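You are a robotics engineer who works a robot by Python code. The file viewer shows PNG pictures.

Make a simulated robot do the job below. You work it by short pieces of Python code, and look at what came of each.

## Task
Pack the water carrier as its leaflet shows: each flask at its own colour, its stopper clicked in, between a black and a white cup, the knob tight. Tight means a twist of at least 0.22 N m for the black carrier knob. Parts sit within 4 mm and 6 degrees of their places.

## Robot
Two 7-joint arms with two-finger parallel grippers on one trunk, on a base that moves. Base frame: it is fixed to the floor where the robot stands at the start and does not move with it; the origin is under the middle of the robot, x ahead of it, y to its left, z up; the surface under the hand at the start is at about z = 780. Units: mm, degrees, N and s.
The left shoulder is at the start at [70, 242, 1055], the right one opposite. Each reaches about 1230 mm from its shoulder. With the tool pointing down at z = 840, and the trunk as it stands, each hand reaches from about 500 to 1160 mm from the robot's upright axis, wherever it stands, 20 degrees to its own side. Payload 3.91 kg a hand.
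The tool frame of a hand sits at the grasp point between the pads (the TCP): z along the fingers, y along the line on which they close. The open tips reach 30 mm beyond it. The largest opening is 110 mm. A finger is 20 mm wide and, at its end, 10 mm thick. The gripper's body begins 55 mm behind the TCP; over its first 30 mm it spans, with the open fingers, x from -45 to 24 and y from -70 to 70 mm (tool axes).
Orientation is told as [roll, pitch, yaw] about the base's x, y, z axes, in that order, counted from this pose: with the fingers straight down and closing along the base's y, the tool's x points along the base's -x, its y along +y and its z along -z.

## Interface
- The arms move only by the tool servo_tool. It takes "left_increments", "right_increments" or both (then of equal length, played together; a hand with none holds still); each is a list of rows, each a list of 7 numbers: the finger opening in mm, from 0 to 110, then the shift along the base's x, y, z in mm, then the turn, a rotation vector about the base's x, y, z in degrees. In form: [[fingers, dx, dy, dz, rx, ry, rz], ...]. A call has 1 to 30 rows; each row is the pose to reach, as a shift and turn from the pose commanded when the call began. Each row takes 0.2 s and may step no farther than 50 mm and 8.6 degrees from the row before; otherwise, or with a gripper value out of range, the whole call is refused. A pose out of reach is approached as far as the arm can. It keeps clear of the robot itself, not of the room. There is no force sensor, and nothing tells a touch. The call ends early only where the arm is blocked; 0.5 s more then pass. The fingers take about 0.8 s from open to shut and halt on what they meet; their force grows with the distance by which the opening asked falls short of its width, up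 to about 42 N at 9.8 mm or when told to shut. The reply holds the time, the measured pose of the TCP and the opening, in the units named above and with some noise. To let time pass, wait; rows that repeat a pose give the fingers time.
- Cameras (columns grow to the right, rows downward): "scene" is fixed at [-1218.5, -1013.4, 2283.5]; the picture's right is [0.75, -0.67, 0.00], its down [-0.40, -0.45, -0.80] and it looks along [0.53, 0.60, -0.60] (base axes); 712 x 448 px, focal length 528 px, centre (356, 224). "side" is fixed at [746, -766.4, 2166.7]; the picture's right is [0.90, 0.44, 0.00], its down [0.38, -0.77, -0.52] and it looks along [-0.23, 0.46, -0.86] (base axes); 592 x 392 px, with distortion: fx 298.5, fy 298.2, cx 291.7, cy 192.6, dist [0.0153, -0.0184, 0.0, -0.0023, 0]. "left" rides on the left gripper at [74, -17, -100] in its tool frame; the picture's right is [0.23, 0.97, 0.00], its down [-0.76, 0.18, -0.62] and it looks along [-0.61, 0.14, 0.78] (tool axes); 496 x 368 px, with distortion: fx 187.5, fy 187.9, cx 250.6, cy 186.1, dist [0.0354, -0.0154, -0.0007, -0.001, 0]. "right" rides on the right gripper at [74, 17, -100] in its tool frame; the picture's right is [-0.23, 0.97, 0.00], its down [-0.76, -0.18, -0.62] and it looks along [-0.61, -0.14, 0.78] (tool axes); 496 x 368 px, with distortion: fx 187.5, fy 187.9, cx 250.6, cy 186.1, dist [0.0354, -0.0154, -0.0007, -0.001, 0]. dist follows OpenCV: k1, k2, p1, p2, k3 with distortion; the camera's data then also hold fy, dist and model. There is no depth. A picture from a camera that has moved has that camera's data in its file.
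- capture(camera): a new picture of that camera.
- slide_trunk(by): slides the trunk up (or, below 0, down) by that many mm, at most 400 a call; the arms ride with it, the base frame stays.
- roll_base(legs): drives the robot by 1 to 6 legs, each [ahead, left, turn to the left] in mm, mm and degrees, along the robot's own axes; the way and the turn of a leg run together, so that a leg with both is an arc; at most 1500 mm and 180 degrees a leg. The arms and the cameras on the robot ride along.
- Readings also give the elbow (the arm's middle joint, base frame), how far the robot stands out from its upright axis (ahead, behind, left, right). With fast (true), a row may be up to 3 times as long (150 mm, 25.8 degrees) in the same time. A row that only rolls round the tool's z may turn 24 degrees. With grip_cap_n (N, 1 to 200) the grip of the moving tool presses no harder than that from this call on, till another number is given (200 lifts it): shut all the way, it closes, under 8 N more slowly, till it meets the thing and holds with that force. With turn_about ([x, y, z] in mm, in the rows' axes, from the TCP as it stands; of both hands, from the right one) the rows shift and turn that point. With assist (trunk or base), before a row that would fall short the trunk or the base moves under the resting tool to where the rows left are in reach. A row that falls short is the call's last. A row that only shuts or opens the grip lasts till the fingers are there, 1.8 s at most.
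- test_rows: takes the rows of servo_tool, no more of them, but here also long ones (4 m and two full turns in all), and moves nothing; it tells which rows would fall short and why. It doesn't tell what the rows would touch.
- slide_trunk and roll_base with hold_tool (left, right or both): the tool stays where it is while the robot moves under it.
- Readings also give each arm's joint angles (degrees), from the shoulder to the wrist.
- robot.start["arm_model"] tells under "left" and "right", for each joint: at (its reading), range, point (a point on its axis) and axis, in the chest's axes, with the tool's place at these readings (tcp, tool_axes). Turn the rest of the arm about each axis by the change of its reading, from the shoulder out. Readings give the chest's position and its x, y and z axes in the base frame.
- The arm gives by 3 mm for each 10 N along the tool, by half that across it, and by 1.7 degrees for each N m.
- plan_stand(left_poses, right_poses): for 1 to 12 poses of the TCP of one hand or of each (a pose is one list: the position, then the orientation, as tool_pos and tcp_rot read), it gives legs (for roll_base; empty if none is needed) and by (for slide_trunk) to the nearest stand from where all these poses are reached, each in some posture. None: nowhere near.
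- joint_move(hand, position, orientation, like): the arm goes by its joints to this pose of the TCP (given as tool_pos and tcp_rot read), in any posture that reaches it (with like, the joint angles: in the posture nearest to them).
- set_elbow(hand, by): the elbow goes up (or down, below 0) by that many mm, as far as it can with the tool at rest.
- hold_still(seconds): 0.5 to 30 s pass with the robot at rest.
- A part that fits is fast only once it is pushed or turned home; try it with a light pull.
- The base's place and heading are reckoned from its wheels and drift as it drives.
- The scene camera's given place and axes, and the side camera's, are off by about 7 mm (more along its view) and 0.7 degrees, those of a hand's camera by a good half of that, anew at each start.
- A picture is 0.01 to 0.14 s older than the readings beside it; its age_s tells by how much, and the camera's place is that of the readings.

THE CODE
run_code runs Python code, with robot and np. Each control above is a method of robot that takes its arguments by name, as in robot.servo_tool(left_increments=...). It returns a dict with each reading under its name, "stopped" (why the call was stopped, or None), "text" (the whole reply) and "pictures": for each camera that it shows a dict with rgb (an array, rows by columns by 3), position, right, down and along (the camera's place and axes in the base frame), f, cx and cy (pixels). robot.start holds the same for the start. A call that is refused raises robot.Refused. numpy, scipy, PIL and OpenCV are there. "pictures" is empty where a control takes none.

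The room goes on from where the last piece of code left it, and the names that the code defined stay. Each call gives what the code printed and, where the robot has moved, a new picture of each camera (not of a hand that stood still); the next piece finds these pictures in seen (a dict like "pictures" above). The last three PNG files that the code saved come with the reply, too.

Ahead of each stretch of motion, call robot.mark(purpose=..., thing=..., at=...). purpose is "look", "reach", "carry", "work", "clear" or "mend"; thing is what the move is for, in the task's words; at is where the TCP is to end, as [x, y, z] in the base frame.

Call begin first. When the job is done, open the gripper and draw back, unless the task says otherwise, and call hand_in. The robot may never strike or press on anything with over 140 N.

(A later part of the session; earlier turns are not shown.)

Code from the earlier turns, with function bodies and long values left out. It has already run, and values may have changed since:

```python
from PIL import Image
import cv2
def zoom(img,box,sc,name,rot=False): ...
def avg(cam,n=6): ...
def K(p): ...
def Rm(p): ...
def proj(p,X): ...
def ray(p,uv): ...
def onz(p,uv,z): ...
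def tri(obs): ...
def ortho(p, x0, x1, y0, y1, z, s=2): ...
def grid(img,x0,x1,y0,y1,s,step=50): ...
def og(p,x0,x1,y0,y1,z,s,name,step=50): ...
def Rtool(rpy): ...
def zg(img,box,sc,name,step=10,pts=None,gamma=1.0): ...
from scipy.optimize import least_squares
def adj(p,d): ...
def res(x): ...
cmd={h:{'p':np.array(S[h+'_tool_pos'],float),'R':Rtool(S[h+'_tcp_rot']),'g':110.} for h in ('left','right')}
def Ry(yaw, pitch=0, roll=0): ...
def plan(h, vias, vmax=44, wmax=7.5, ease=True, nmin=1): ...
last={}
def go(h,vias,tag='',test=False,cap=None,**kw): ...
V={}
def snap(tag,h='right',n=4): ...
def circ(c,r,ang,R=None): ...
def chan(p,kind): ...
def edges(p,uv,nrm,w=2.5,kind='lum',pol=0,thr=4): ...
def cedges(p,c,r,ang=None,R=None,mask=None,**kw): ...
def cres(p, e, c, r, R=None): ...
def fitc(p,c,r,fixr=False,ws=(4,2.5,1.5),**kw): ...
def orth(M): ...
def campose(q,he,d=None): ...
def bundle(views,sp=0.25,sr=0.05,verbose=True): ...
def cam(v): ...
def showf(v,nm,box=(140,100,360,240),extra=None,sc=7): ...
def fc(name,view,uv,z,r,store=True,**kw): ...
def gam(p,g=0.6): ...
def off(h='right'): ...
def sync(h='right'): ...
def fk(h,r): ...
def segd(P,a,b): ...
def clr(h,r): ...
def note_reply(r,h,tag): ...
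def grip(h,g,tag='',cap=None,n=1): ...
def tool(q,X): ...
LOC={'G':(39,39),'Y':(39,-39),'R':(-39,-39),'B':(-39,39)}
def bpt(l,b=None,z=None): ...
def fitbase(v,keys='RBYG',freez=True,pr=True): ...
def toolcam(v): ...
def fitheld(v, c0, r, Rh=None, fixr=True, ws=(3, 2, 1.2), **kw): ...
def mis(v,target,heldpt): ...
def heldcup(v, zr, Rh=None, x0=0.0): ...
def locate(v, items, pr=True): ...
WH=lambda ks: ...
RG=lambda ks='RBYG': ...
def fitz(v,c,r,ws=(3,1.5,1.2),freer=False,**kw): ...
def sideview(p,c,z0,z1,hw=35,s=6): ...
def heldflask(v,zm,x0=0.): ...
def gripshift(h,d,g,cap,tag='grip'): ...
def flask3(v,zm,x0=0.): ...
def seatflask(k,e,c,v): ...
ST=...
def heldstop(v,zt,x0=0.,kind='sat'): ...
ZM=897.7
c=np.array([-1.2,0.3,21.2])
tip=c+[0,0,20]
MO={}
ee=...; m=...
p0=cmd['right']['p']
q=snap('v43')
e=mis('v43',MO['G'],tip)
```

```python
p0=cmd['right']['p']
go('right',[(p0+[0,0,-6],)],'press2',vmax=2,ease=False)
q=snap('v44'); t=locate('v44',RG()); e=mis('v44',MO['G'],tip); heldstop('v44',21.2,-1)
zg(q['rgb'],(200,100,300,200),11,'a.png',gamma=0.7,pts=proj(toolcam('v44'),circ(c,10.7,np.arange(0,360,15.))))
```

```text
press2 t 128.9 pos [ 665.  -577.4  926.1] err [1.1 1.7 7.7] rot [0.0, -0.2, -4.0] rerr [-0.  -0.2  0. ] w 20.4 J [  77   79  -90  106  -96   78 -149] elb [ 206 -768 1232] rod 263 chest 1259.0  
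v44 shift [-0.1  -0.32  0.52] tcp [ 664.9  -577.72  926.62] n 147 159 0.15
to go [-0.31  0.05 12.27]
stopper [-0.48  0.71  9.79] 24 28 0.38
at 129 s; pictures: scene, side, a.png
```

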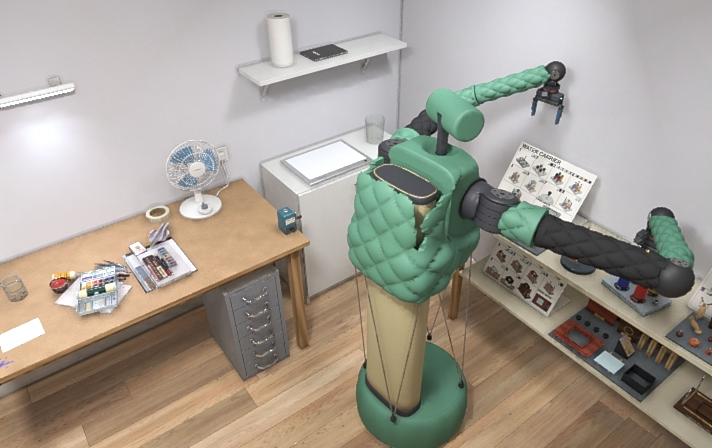

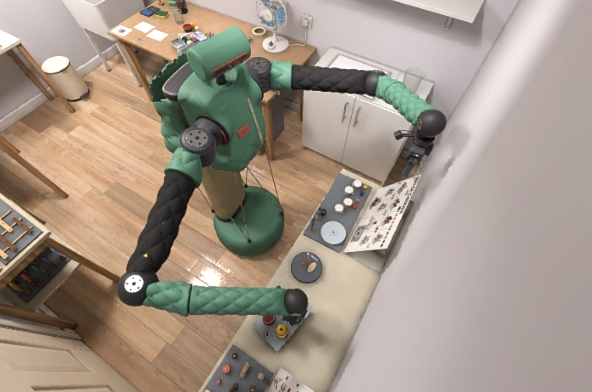

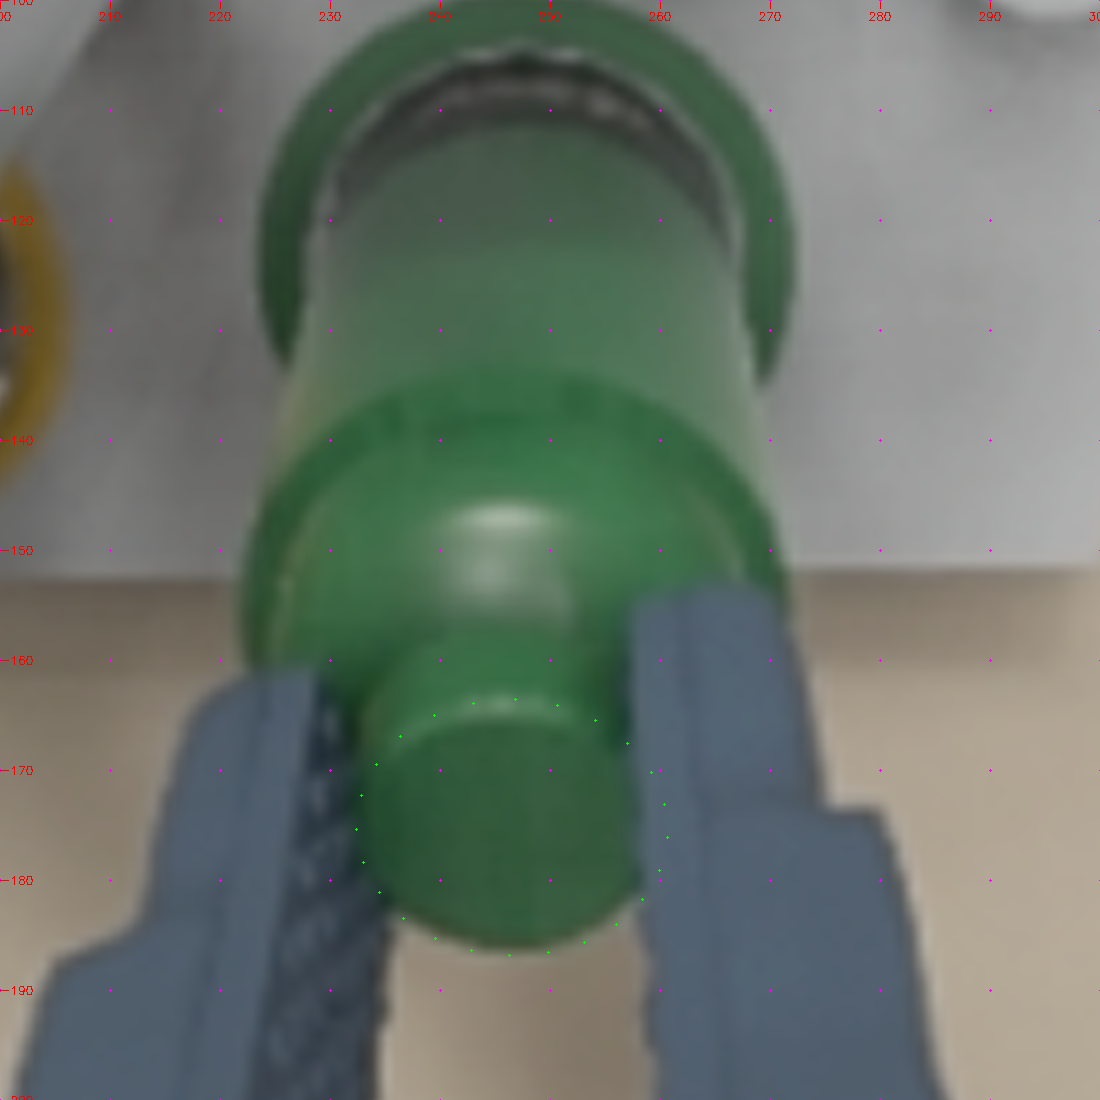

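```python
p0=cmd['right']['p']
go('right',[(p0+[0,0,8.6+4],)],'pull',vmax=5)
q=snap('v45'); t=locate('v45',RG())
def stepz(v,c,z0):
    # flask's shoulder step in the tool frame, its axis taken through the held stopper
    p=toolcam(v); z=z0
    for w in(4,2,1.2):
        e=cedges(p,[c[0],c[1],z],21.6,ang=np.arange(-80,81,4.),w=w,kind='rgb',thr=2); s=least_squares(lambda u:cres(p,e,np.array([c[0],c[1],u[0]]),21.6),[z],loss='cauchy',f_scale=0.3); z=s.x[0]
    return round(z,2),len(e)
for v in('v42','v43','v44','v45'): print(v,stepz(v,c,47))
a=[cv2.resize(gam(V[v],0.7)['rgb'][100:200,200:300],None,fx=7,fy=7,interpolation=cv2.INTER_CUBIC) for v in('v44','v45')]
Image.fromarray(np.hstack(a)).save('a.png')
```

```text
pull t 130.1 pos [ 664.9 -578.5  929.9] err [ 1.   0.6 -1.1] rot [0.0, 0.0, -4.1] rerr [ 0.   0.  -0.1] w 20.4 J [  77   79  -90  106  -96   78 -148] elb [ 201 -766 1230] rod 267 chest 1259.3  
v45 shift [-0.73 -0.1   0.02] tcp [ 664.17 -578.6   929.92] n 150 167 0.26
v42 (np.float64(53.82), 41)
v43 (np.float64(49.45), 41)
v44 (np.float64(49.72), 41)
v45 (np.float64(49.68), 40)
at 130 s; pictures: scene, right, side, a.png
```

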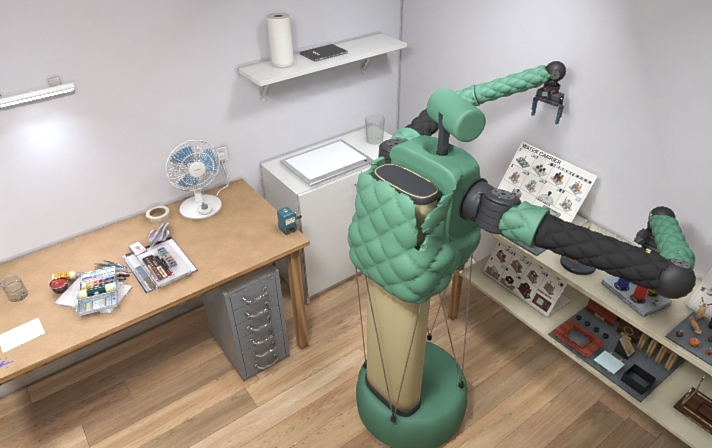

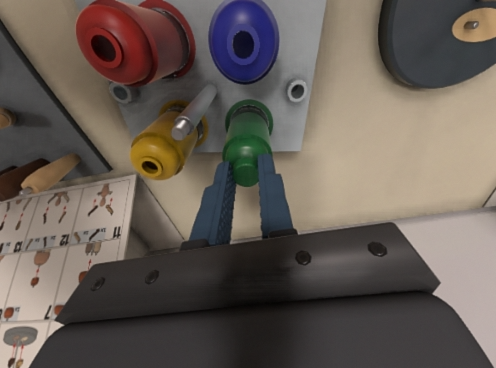

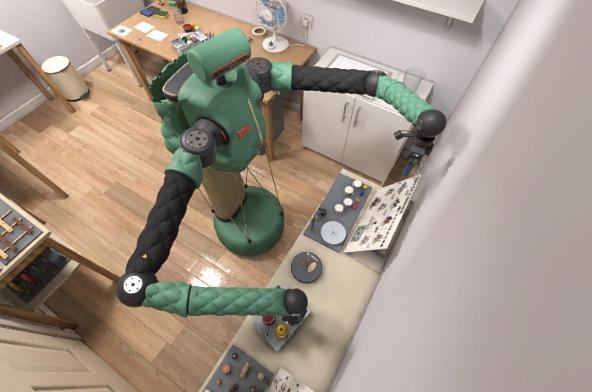

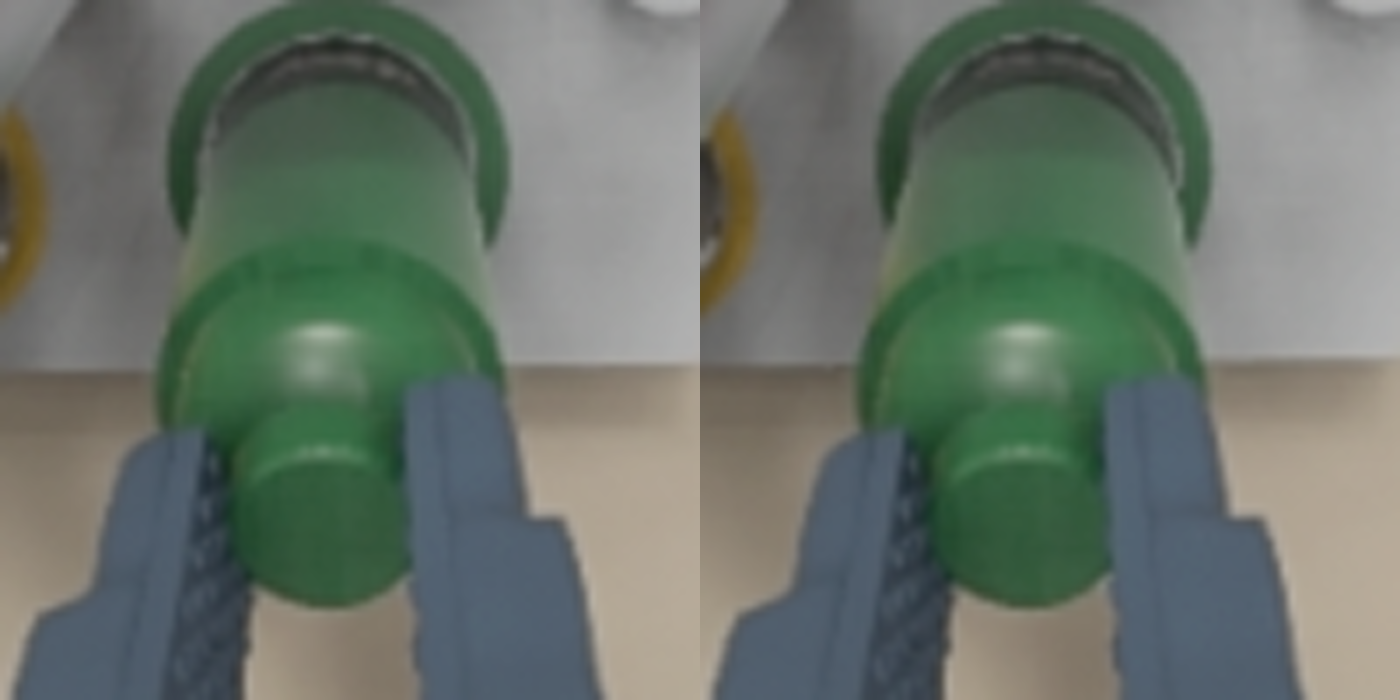

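```python
def findstop(v,c0,z=807.4,az=None):
    p=cam(v); d=np.array(c0[:2])-p['position'][:2]; a0=np.degrees(np.arctan2(d[1],d[0])); x=np.array(c0[:2],float)
    for w in(4,2,1.2):
        e1=cedges(p,[*x,z-0.5],10.7,ang=a0+np.arange(-80,81,4.),w=w,kind='sat',pol=-1); e2=cedges(p,[*x,z-8.5],10.7,ang=a0+180+np.arange(-70,71,4.),w=w,kind='sat',pol=-1)
        s=least_squares(lambda x:np.r_[cres(p,e1,np.r_[x,z-0.5],10.7),cres(p,e2,np.r_[x,z-8.5],10.7)*0.3 if len(e2) else []],x,loss='cauchy',f_scale=0.3); x=s.x
    print('stopper at',np.round(x,2),len(e1),len(e2),round(np.sqrt(np.mean(s.fun**2)),2)); return np.r_[x,z]
findstop('v39',ST['G'],805.8); ST['R']=findstop('v39',ST['R']); findstop('v40',ST['R']); ST['B']=findstop('v14',ST['B']); findstop('v2',ST['B']); ST['Y']=findstop('v14',ST['Y']); findstop('v2',ST['Y'])
p0=cmd['right']['p']
go('right',[(p0+[0,0,-3.2],)],'set',vmax=4,ease=False)
robot.mark(purpose='clear',thing='green stopper',at=[665,-577,975])
grip('right',34,'open')
G=ST['R']+[0,0,22]; Rk=Ry(-4)
robot.mark(purpose='reach',thing='red stopper',at=G.tolist())
p0=cmd['right']['p']
vias=[(p0+[0,0,30],None),((670,-520,1010),None,36),((685,-340,1052),),((G[0]-4,G[1]-35,945),Rk,36),((G[0],G[1]-1.5,885),),(G+[0,-1.5,16],)]
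r=go('right',vias,'stopR')
TRAY=lambda ks:WH(ks)
q=snap('v46'); t=locate('v46',WH(['w4','w3','w2','w1'])); c=findstop('v46',ST['R']); print(tool(dict(q,tcp=t),c))
```

```text
stopper at [704.51 -50.23] 41 30 0.18
stopper at [713.53  45.47] 41 25 0.14
stopper at [713.44  45.49] 41 25 0.16
stopper at [719.09 135.81] 41 36 0.16
stopper at [719.4  136.88] 41 24 0.15
stopper at [722.86 181.91] 41 9 0.16
stopper at [722.22 183.1 ] 41 18 0.11
set t 130.6 pos [ 664.2 -578.4  928.2] err [0.3 0.7 0.4] rot [0.0, 0.0, -4.1] rerr [ 0.   0.  -0.1] w 20.4 J [  77   79  -90  106  -96   78 -148] elb [ 206 -766 1227] rod 265 chest 1259.3  
open t 131.5 pos [ 663.9 -578.2  928.1] err [-0.   0.9  0.3] rot [0.0, 0.0, -4.1] rerr [ 0.   0.  -0.1] w 34.2 J [  77   79  -90  106  -96   78 -148] elb [ 206 -766 1227] rod 266 chest 1259.4  
stopR t 136.7 pos [713.7  44.8 843.9] err [ 0.2  0.8 -1.5] rot [0.1, -0.1, -4.2] rerr [ 0.1 -0.1 -0.2] w 35.2 J [  76   24  -96  100 -105   81  -98] elb [ 563 -431 1132] rod 126 chest 1254.1  
v46 shift [-0.97 -0.57  0.25] tcp [712.73  44.23 844.15] n 196 199 0.21
stopper at [713.55  43.75] 41 10 0.17
[-0.78840946 -0.48128618 36.74967364]
at 137 s; pictures: scene, right, side
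```

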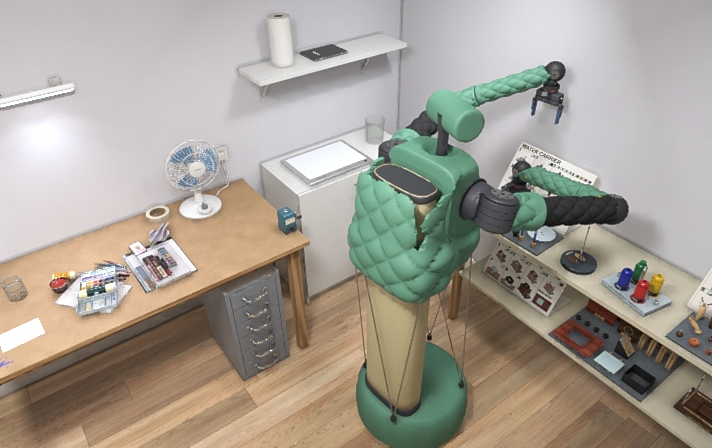

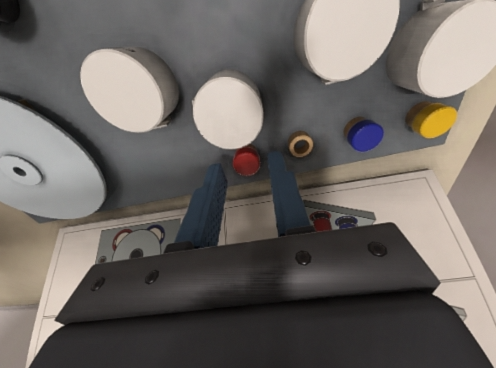

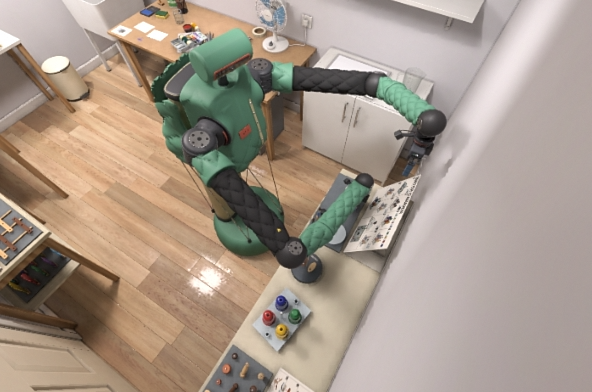

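```python
def stop3(views,c0):
    x=np.array(c0,float)
    for w in(4,2,1.2):
        E=[]
        for v in views:
            p=cam(v); d=x[:2]-p['position'][:2]; a0=np.degrees(np.arctan2(d[1],d[0]))
            E.append((p,cedges(p,x-[0,0,0.5],10.7,ang=a0+np.arange(-80,81,4.),w=w,kind='sat',pol=-1)))
        s=least_squares(lambda x:np.concatenate([cres(p,e,x-[0,0,0.5],10.7) for p,e in E]),x,loss='cauchy',f_scale=0.3); x=s.x
    print(np.round(x,2),round(np.sqrt(np.mean(s.fun**2)),2)); return x
stop3(['v39','v10','v2','v18'],[704.3,-50,805.8])
ST['R']=stop3(['v39','v40','v46','v3'],ST['R']); ST['B']=stop3(['v46','v14','v2'],ST['B']); ST['Y']=stop3(['v46','v14','v2'],ST['Y'])
zg(q['rgb'],(210,100,470,200),6,'a.png',gamma=0.7,pts=proj(cam('v46'),np.vstack([circ(ST[k]-[0,0,dz],10.7,np.arange(0,360,15.)) for k in 'RBY' for dz in(0.5,8.5)])))
```

```text
[704.48 -50.4  805.66] 0.29
[712.24  44.46 809.03] 0.23
[718.78 136.58 807.93] 0.26
[721.36 182.37 808.52] 0.18
at 137 s; pictures: a.png
```

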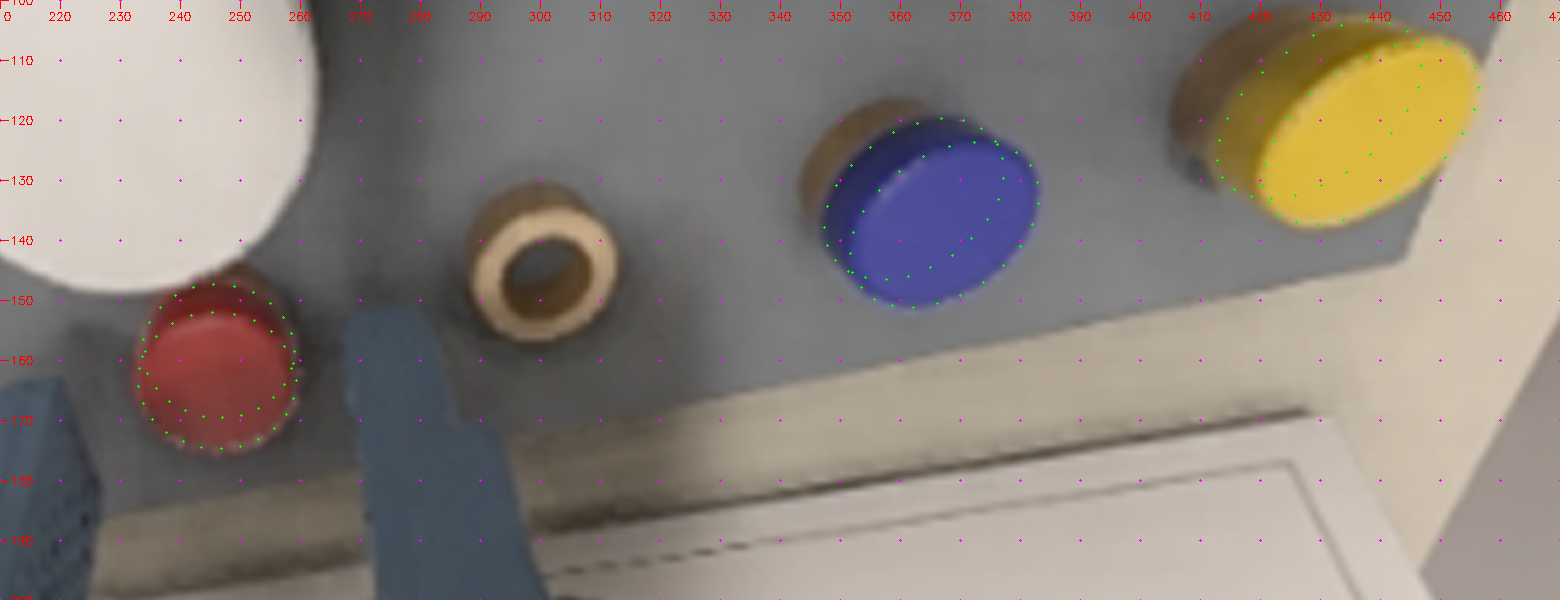

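```python
ST['R']=np.array([712.6,44.0,808.5]); ST['B'][2]=ST['Y'][2]=808.5
def pickstop(k,t,v,refs,name):
    d=ST[k]+[0,0,22]-t; p0=cmd['right']['p']
    go('right',[(p0+d*[1,1,0.3],),(p0+d,)],'down',vmax=10)
    grip('right',0,'grip',cap=200)
    q=snap(v); t=locate(v,WH(refs)); ct=tool(dict(q,tcp=t),ST[k]); print(ct)
    assert 19<last['right'][2]<22
    return ct
def stopx(v,zt,x0):
    p=toolcam(v); x=x0
    for w in(3,2,1.2):
        e=cedges(p,[x,0.3,zt+0.5],10.7,ang=np.arange(135,226,3.),w=w,kind='rgb',thr=2)
        s=least_squares(lambda u:cres(p,e,np.array([u[0],0.3,zt+0.5]),10.7),[x],loss='cauchy',f_scale=0.3); x=s.x[0]
    print('stopper x',round(x,2),len(e),round(np.sqrt(np.mean(s.fun**2)),2)); return np.array([x,0.3,zt])
def carrystop(k,ct,v,name,yaw=-4):
    global c,tip,e,q
    tip=np.array([ct[0],0.3,ct[2]+20]); Rp=Ry(yaw); T=MO[k]+[0,0,12]-Rp@tip+[0,-1,-1]
    robot.mark(purpose='carry',thing=name,at=[float(T[0]),float(T[1]),float(T[2]-22)])
    p0=cmd['right']['p']
    vias=[(p0+[0,0,40],None),((0.8*p0[0]+0.2*T[0],p0[1]-110,975),),((0.4*p0[0]+0.6*T[0],-350,1055),),((T[0]+2,T[1]+25,1005),Rp),((T[0],T[1],970),),(T,)]
    go('right',vias,'hover')
    q=snap(v); locate(v,RG()); c=stopx(v,ct[2],ct[0]); tip=c+[0,0,20]
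    m,rr,ee,s_=fitc(cam(v),MO[k],6,pol=1,ws=(3,2,1.2),ang=np.arange(70,290,5.)+yaw,fixr=True); print(np.round(m,2),len(ee),round(s_,2),'was',np.round(MO[k],2)); MO[k]=m
    e=mis(v,m,tip)
    zg(q['rgb'],(200,100,300,200),9,'a.png',gamma=0.7,pts=np.vstack([ee,proj(toolcam(v),circ(c+[0,0,0.5],10.7,np.arange(0,360,15.)))]))
stopx('v41',21.2,-1)
ct=pickstop('R',t,'v47',['w4','w3','w2','w1'],'red stopper')
carrystop('R',ct,'v48','red stopper')
```

```text
stopper x -1.16 31 0.27
down t 137.7 pos [714.8  45.3 831.8] err [1.4 1.6 0. ] rot [0.0, -0.1, -4.2] rerr [-0.  -0.1 -0.2] w 35.2 J [  76   24  -96  100 -106   80  -98] elb [ 562 -425 1123] rod 119 chest 1254.1  
grip t 138.5 pos [713.6  45.  830.5] err [ 0.2  1.3 -1.3] rot [0.0, -0.1, -4.2] rerr [-0.  -0.1 -0.2] w 20.6 J [  76   24  -96   99 -106   80  -98] elb [ 562 -428 1125] rod 119 chest 1254.1  
v47 shift [ 0.18 -0.21  0.79] tcp [713.78  44.79 831.29] n 185 189 0.17
[ 1.16234324 -0.87400955 22.78800337]
hover t 143.8 pos [ 572.3 -630.8  951.6] err [1.4 0.5 0.1] rot [0.1, -0.1, -4.2] rerr [ 0.1 -0.1 -0.2] w 20.6 J [  77   91  -89  114  -95   78 -153] elb [  98 -787 1251] rod 322 chest 1257.2  
v48 shift [-0.52  1.43  1.54] tcp [ 571.78 -629.37  953.14] n 134 142 0.16
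stopper x 0.32 21 0.5
[ 569.01 -630.05  897.7 ] 42 0.23 was [ 569.75 -629.96  897.7 ]
to go [ -2.55  -1.07 -12.65]
at 144 s; pictures: scene, right, side, a.png
```

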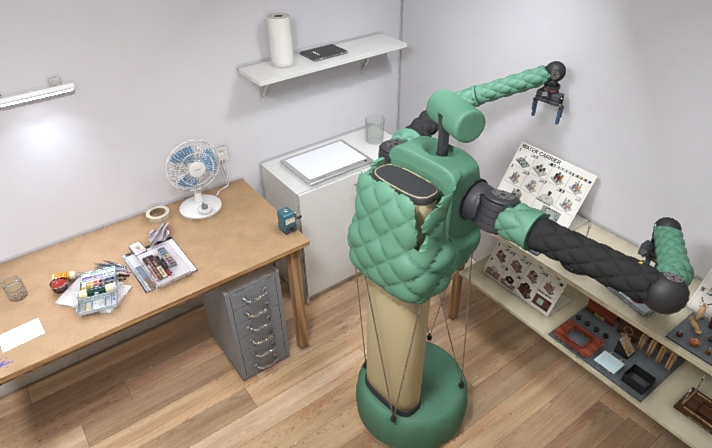

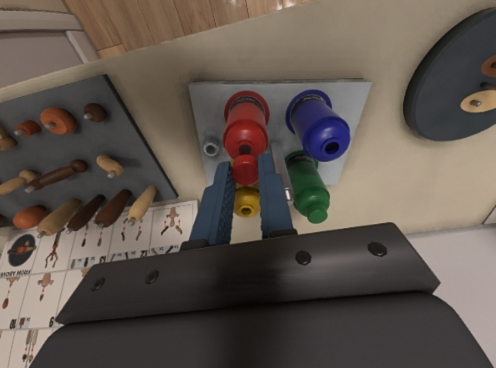

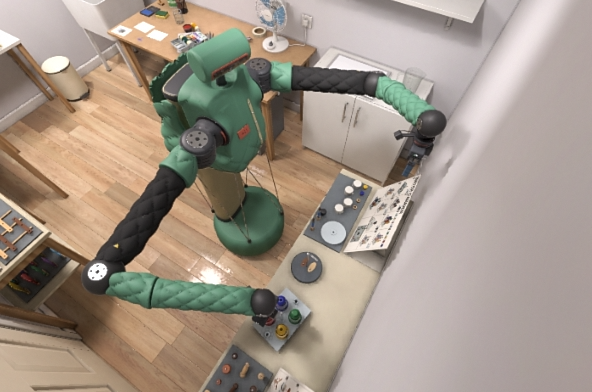

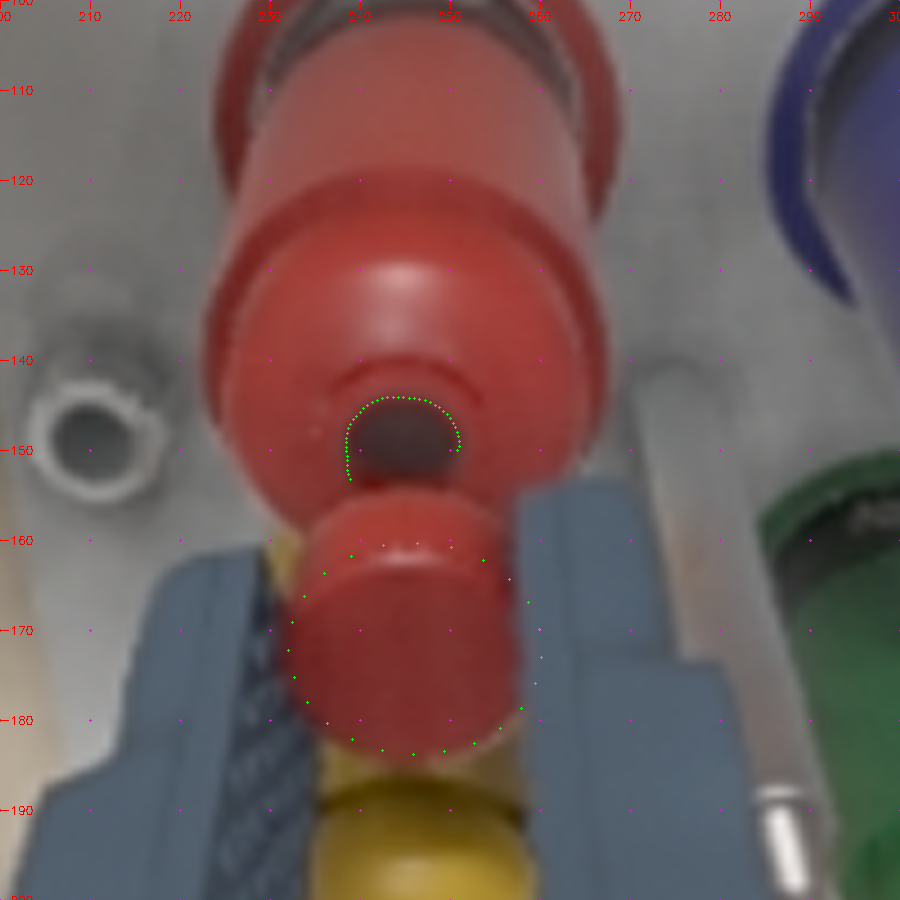

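```python
def clickstop(k,e,v,name):
    p0=cmd['right']['p']
    go('right',[(p0+e+[0,0,4],),(p0+e+[0,0,-4.5],)],'start',vmax=6)
    snap(v+'a'); locate(v+'a',RG()); e=mis(v+'a',MO[k],tip); print('step',stepz(v+'a',c,c[2]+33))
    assert e[2]>2.5
    robot.mark(purpose='work',thing=name,at=(last['right'][0]+[0,0,e[2]-12]).tolist())
    p0=cmd['right']['p']
    go('right',[(p0+[0.4*e[0],0.4*e[1],e[2]-12.1-7.5],)],'press',vmax=3,ease=False)
    snap(v+'b'); tb=locate(v+'b',RG()); e=mis(v+'b',MO[k],tip); z1=stepz(v+'b',c,c[2]+28.5); stopx(v+'b',c[2],c[0])
    over=last['right'][0][2]-cmd['right']['p'][2]
    p0=cmd['right']['p']
    go('right',[(p0+[0,0,over+4],)],'pull',vmax=5)
    snap(v+'c'); tc=locate(v+'c',RG()); z2=stepz(v+'c',c,c[2]+28.5)
    print('step below the stopper top: pressed',z1[0]-c[2],'pulled',z2[0]-c[2],'rise',tc[2]-tb[2])
    a=[cv2.resize(gam(V[w],0.7)['rgb'][100:200,200:300],None,fx=6,fy=6,interpolation=cv2.INTER_CUBIC) for w in(v+'b',v+'c')]
    Image.fromarray(np.hstack(a)).save('a.png')
    return tc[2]-tb[2]
c[0]=0.0; tip=c+[0,0,20]; e=mis('v48',MO['R']+[0.3,0,0],tip)
rise=clickstop('R',e,'v49','red stopper')
```

```text
to go [ -2.57  -1.05 -12.65]
start t 145.0 pos [ 569.3 -631.7  934.4] err [1.  0.7 0.1] rot [0.1, 0.0, -4.2] rerr [ 0.1 -0.  -0.2] w 20.6 J [  75   91  -90  113  -96   76 -153] elb [  99 -785 1251] rod 316 chest 1257.3  
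v49a shift [-0.43  0.66  0.74] tcp [ 568.87 -631.04  935.14] n 128 130 0.17
to go [0.12 0.62 5.35]
step (np.float64(55.84), 41)
press t 146.5 pos [ 569.4 -632.   925.7] err [1.  0.1 5.6] rot [0.1, -0.1, -4.1] rerr [ 0.1 -0.1 -0.1] w 20.6 J [  75   90  -90  113  -96   75 -153] elb [ 104 -785 1248] rod 311 chest 1257.8  
v49b shift [0.44 1.87 0.69] tcp [ 569.84 -630.13  926.39] n 123 128 0.13
to go [-0.93 -0.28 14.1 ]
stopper x -1.11 22 0.36
pull t 147.6 pos [ 569.3 -629.7  929.1] err [ 0.9  2.4 -0.6] rot [0.2, 0.0, -4.1] rerr [ 0.2 -0.  -0.1] w 20.6 J [  75   91  -90  113  -96   76 -153] elb [ 100 -782 1250] rod 313 chest 1257.4  
v49c shift [-0.52 -0.93  0.58] tcp [ 568.78 -630.63  929.68] n 121 127 0.13
step below the stopper top: pressed 28.53199662718266 pulled 28.631996627182662 rise 3.2909482010821876
at 148 s; pictures: scene, right, side, a.png
```

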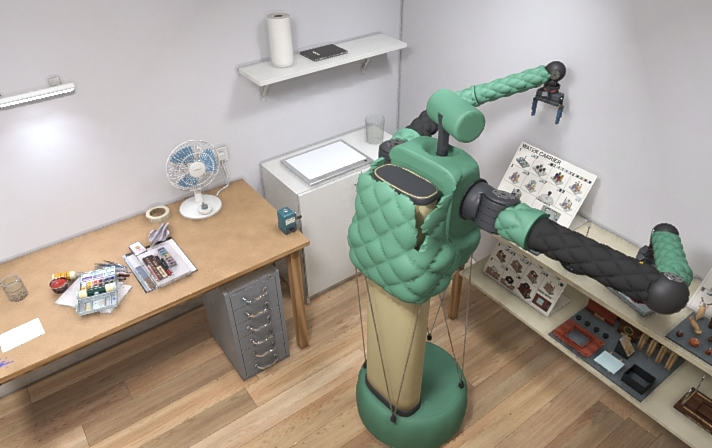

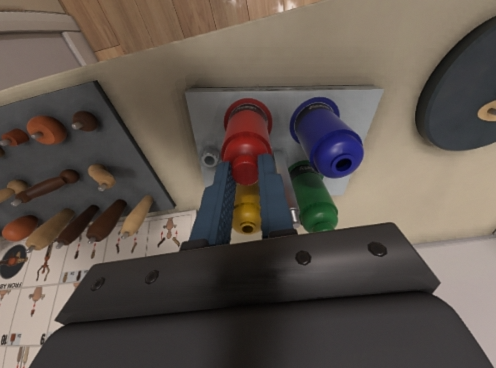

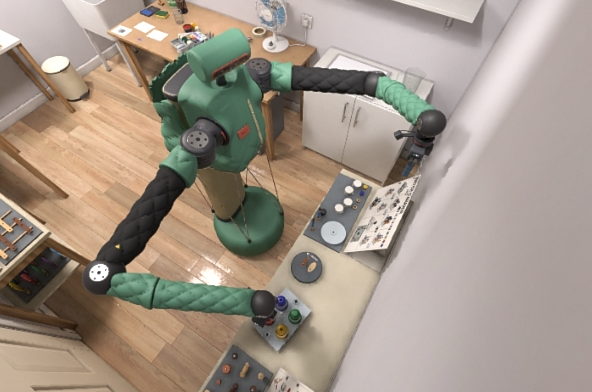

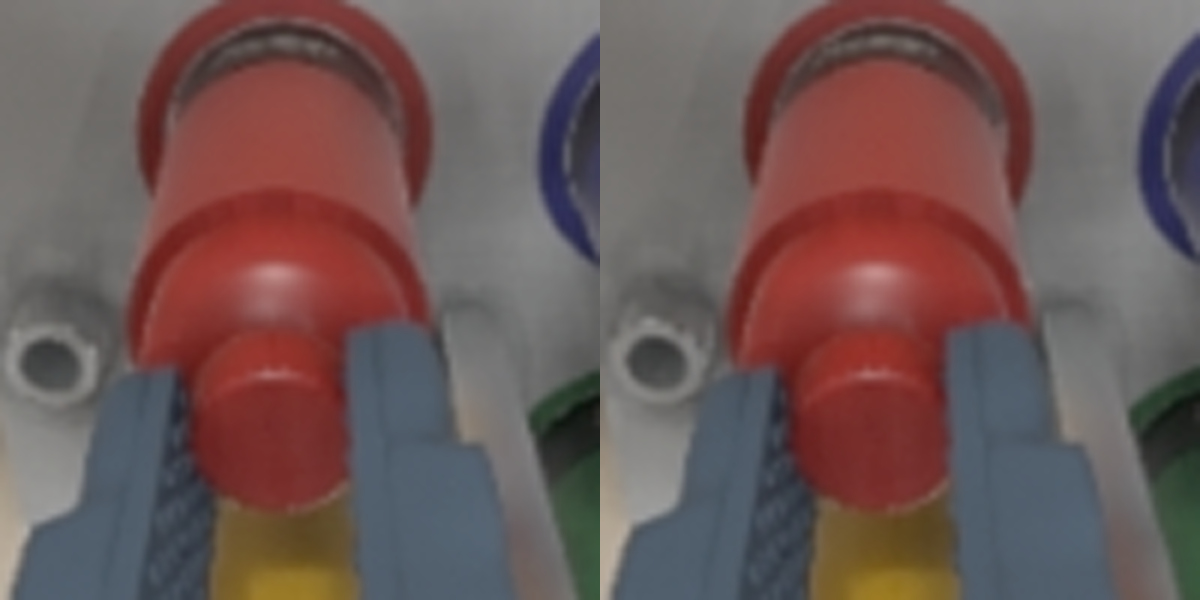

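```python
def leave_and_reach(rise,name0,k,name,v,refs):
    global t,q
    p0=cmd['right']['p']
    go('right',[(p0+[0,0,-rise],)],'set',vmax=4,ease=False)
    robot.mark(purpose='clear',thing=name0,at=(p0+[0,0,45]).tolist())
    grip('right',34,'open')
    G=ST[k]+[0,0,22]; Rk=Ry(-4)
    robot.mark(purpose='reach',thing=name,at=G.tolist())
    p0=cmd['right']['p']
    vias=[(p0+[0,0,30],None),((0.85*p0[0]+0.15*G[0],p0[1]+60,1010),None,36),((0.6*p0[0]+0.4*G[0],-335,1052),),((G[0]-6,G[1]-45,945),Rk,36),((G[0],G[1]-1.5,885),),(G+[0,-1.5,16],)]
    go('right',vias,'over')
    q=snap(v); t=locate(v,WH(refs)); ST[k]=findstop(v,ST[k],808.5); print(tool(dict(q,tcp=t),ST[k]))
leave_and_reach(rise,'red stopper','B','blue stopper','v50',['w4','w3','w2','w1'])
assert np.abs(tool(dict(q,tcp=t),ST['B'])[:2]).max()<5
ct=pickstop('B',t,'v51',['w4','w3','w2','w1'],'blue stopper')
carrystop('B',ct,'v52','blue stopper')
```

```text
set t 148.6 pos [ 569.5 -632.   926.9] err [1.1 0.1 0.5] rot [0.3, 0.0, -4.0] rerr [ 0.3 -0.   0. ] w 20.6 J [  74   91  -90  113  -96   75 -153] elb [ 100 -786 1251] rod 313 chest 1257.5  
open t 149.5 pos [ 569.6 -632.7  924.4] err [ 1.2 -0.6 -2. ] rot [0.4, 0.0, -3.9] rerr [ 0.4 -0.   0.1] w 34.5 J [  74   91  -90  113  -96   75 -153] elb [ 101 -786 1248] rod 312 chest 1257.4  
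over t 155.3 pos [716.3 136.  844.8] err [-2.5  0.9 -1.7] rot [0.0, 0.1, -4.1] rerr [ 0.   0.1 -0.1] w 36.5 J [  77   15  -97   94 -104   81  -95] elb [ 587 -346 1131] rod 149 chest 1255.9  
v50 shift [-0.57 -0.5  -0.19] tcp [715.73 135.5  844.61] n 200 207 0.21
stopper at [718.19 135.87] 41 26 0.17
[-2.49677851  0.53668034 36.10151106]
down t 156.2 pos [719.9 135.7 832.7] err [-1.3  0.3  0.3] rot [0.0, 0.1, -4.1] rerr [ 0.   0.1 -0.1] w 36.5 J [  76   14  -97   92 -104   80  -96] elb [ 585 -343 1127] rod 143 chest 1255.9  
grip t 156.8 pos [720.2 135.8 833.1] err [-1.   0.4  0.7] rot [0.0, 0.1, -4.1] rerr [ 0.   0.1 -0.1] w 20.3 J [  76   14  -97   92 -104   80  -96] elb [ 588 -341 1125] rod 143 chest 1255.9  
v51 shift [-0.15 -0.31 -0.63] tcp [720.05 135.49 832.47] n 189 197 0.23
[ 1.84189841  0.24516927 23.97622482]
hover t 162.3 pos [ 590.6 -556.6  951.9] err [-1.4  1.1 -0.8] rot [0.0, 0.1, -4.1] rerr [ 0.   0.1 -0.1] w 20.2 J [  76   86  -88  117  -97   79 -144] elb [ 144 -779 1244] rod 262 chest 1262.1  
v52 shift [-0.03 -0.5   0.71] tcp [ 590.57 -557.1   952.61] n 167 185 0.16
stopper x 1.29 31 0.7
[ 590.08 -556.41  897.7 ] 28 0.09 was [ 590.22 -556.3   897.7 ]
to go [  0.86   0.29 -10.94]
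at 162 s; pictures: scene, right, side, a.png
```

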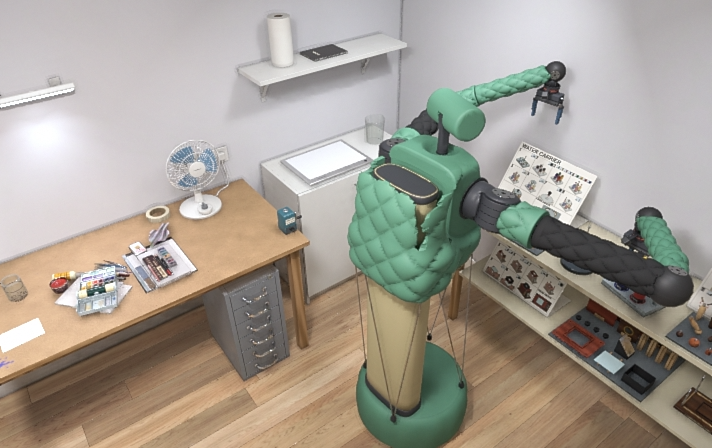

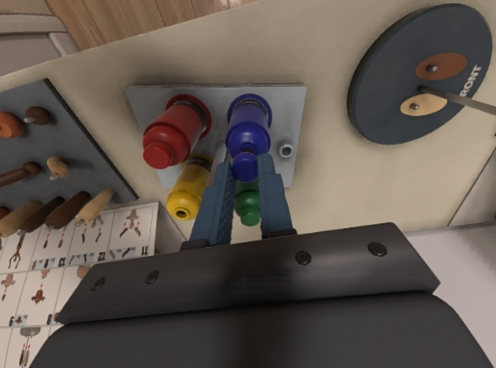

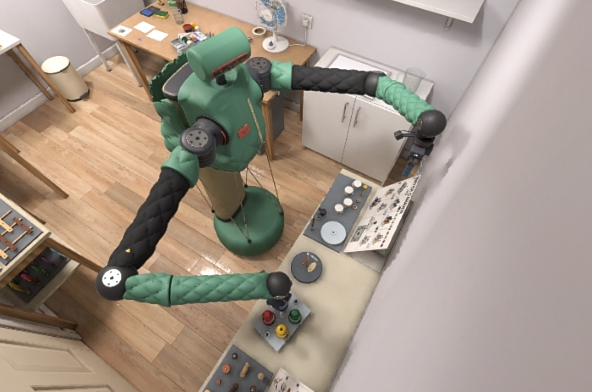

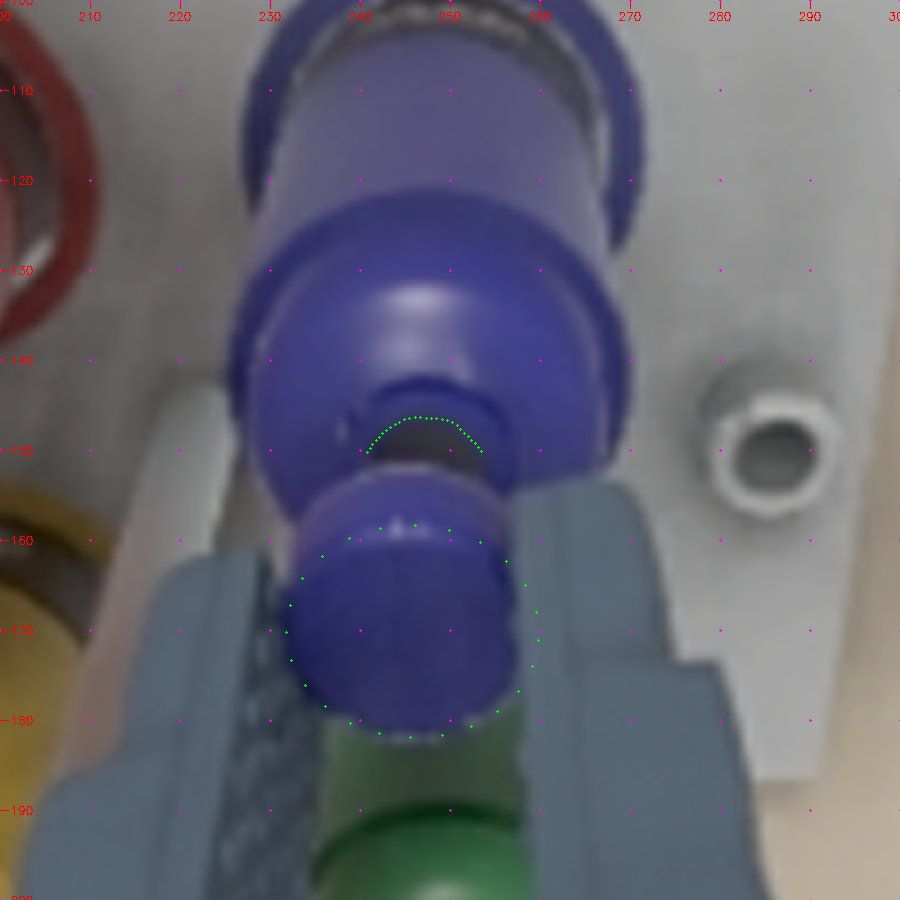

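```python
c=np.array([1.9,0.3,23.0]); tip=c+[0,0,20]; e=mis('v52',MO['B'],tip)
rise=clickstop('B',e,'v53','blue stopper')
```

```text
to go [  1.46   0.24 -11.92]
start t 163.6 pos [ 592.3 -554.5  936.1] err [-1.2  3.  -0.2] rot [0.1, 0.2, -4.1] rerr [ 0.1  0.2 -0.1] w 20.2 J [  75   85  -89  116  -98   78 -144] elb [ 152 -776 1243] rod 250 chest 1262.1  
v53a shift [ 1.05 -1.31  0.46] tcp [ 593.35 -555.81  936.56] n 145 153 0.15
to go [-1.25 -1.12  4.14]
step (np.float64(58.64), 31)
press t 165.0 pos [ 593.4 -557.3  928.7] err [0.4 0.6 7.9] rot [0.1, 0.1, -4.1] rerr [ 0.1  0.1 -0.1] w 20.2 J [  74   85  -89  116  -98   77 -144] elb [ 151 -779 1242] rod 248 chest 1263.0  
v53b shift [0.37 0.58 0.77] tcp [ 593.77 -556.72  929.47] n 147 154 0.15
to go [-1.75 -0.21 11.23]
stopper x 1.91 29 0.4
pull t 166.3 pos [ 592.4 -556.9  931.5] err [-0.6  1.  -1.2] rot [0.1, 0.0, -4.1] rerr [ 0.1 -0.  -0.1] w 19.8 J [  74   85  -89  116  -98   77 -144] elb [ 149 -778 1238] rod 249 chest 1262.0  
v53c shift [0.15 0.14 0.86] tcp [ 592.55 -556.76  932.36] n 144 151 0.16
step below the stopper top: pressed 28.96 pulled 29.29 rise 2.889479747306723
at 166 s; pictures: scene, right, side, a.png
```

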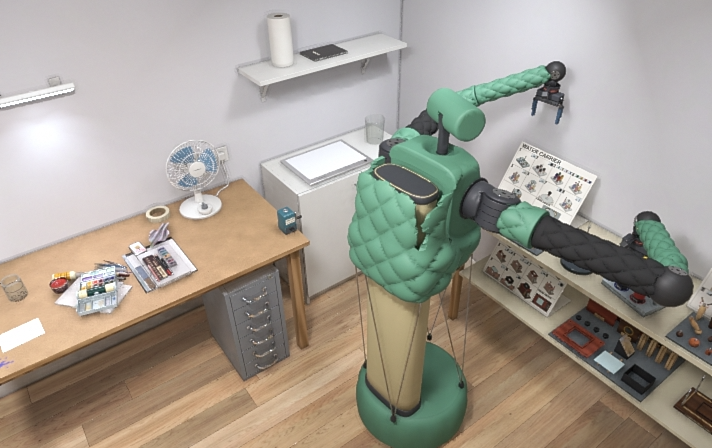

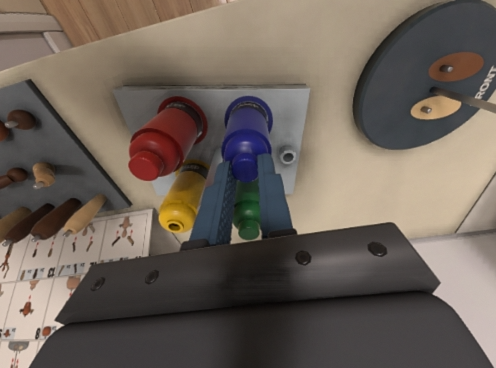

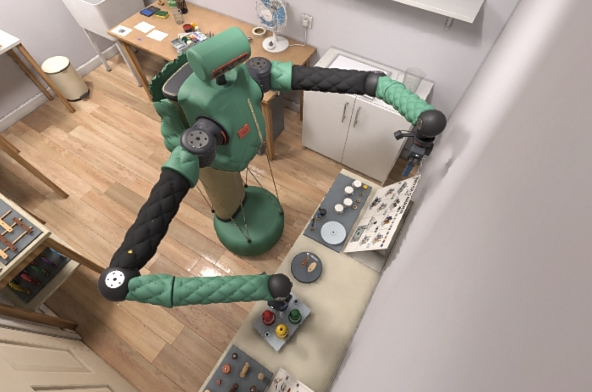

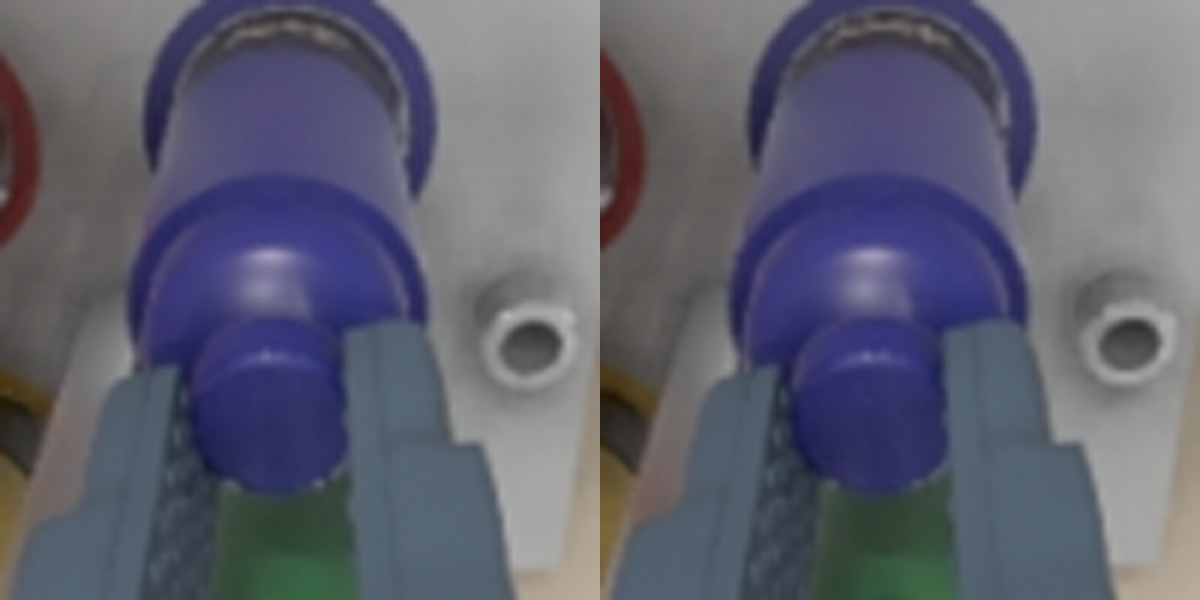

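```python
leave_and_reach(rise,'blue stopper','Y','yellow stopper','v54',['w4','w3','w2','w1'])
assert np.abs(tool(dict(q,tcp=t),ST['Y'])[:2]).max()<5
ST['Y'][2]=808.0
ct=pickstop('Y',t,'v55',['w4','w3','w2','w1'],'yellow stopper')
carrystop('Y',ct,'v56','yellow stopper',yaw=-8)
```

```text
set t 167.0 pos [ 592.9 -556.3  927.7] err [-0.1  1.6 -2.1] rot [0.0, 0.1, -4.1] rerr [ 0.   0.1 -0.1] w 19.9 J [  74   85  -89  116  -98   77 -144] elb [ 152 -777 1239] rod 246 chest 1262.1  
open t 167.5 pos [ 594.  -557.3  928.3] err [ 1.   0.6 -1.5] rot [0.1, 0.1, -4.1] rerr [ 0.1  0.1 -0.1] w 34.0 J [  74   85  -89  116  -98   77 -144] elb [ 151 -778 1238] rod 247 chest 1262.0  
over t 173.2 pos [720.3 183.1 848. ] err [-1.1  2.2  1.5] rot [0.2, -0.1, -4.0] rerr [ 0.2 -0.1  0. ] w 35.1 J [  77   10  -97   89 -104   81  -95] elb [ 594 -298 1134] rod 162 chest 1258.1  
v54 shift [ 0.6  -1.06  0.23] tcp [720.9  182.04 848.23] n 179 182 0.23
stopper at [721.02 181.94] 41 15 0.16
[-0.05036416 -0.23171426 39.72884227]
down t 174.4 pos [721.6 181.4 827.7] err [ 0.1  0.6 -0.6] rot [0.2, -0.1, -4.0] rerr [ 0.2 -0.1  0. ] w 35.1 J [  76   10  -97   88 -105   80  -96] elb [ 589 -295 1119] rod 153 chest 1258.1  
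grip t 174.9 pos [721.4 181.  828.2] err [-0.1  0.2 -0.1] rot [0.1, 0.0, -4.0] rerr [ 0.1 -0.   0. ] w 20.2 J [  76   10  -97   88 -104   80  -96] elb [ 591 -298 1122] rod 153 chest 1258.1  
v55 shift [ 0.25  0.51 -0.52] tcp [721.65 181.51 827.68] n 153 163 0.21
[ 0.65824905  0.35017474 19.67892225]
hover t 181.0 pos [ 643.6 -653.5  946.2] err [ 0.7  0.4 -2.2] rot [0.0, 0.0, -7.9] rerr [0.  0.  0.1] w 20.2 J [  79   84  -90  103  -94   79 -153] elb [ 161 -779 1242] rod 336 chest 1258.3  
v56 shift [0.59 1.27 0.15] tcp [ 644.19 -652.23  946.35] n 163 168 0.17
stopper x 0.23 31 0.46
[ 642.03 -652.82  897.7 ] 44 0.13 was [ 642.3  -652.55  897.7 ]
to go [-1.98 -0.91 -8.97]
at 181 s; pictures: scene, right, side, a.png
```

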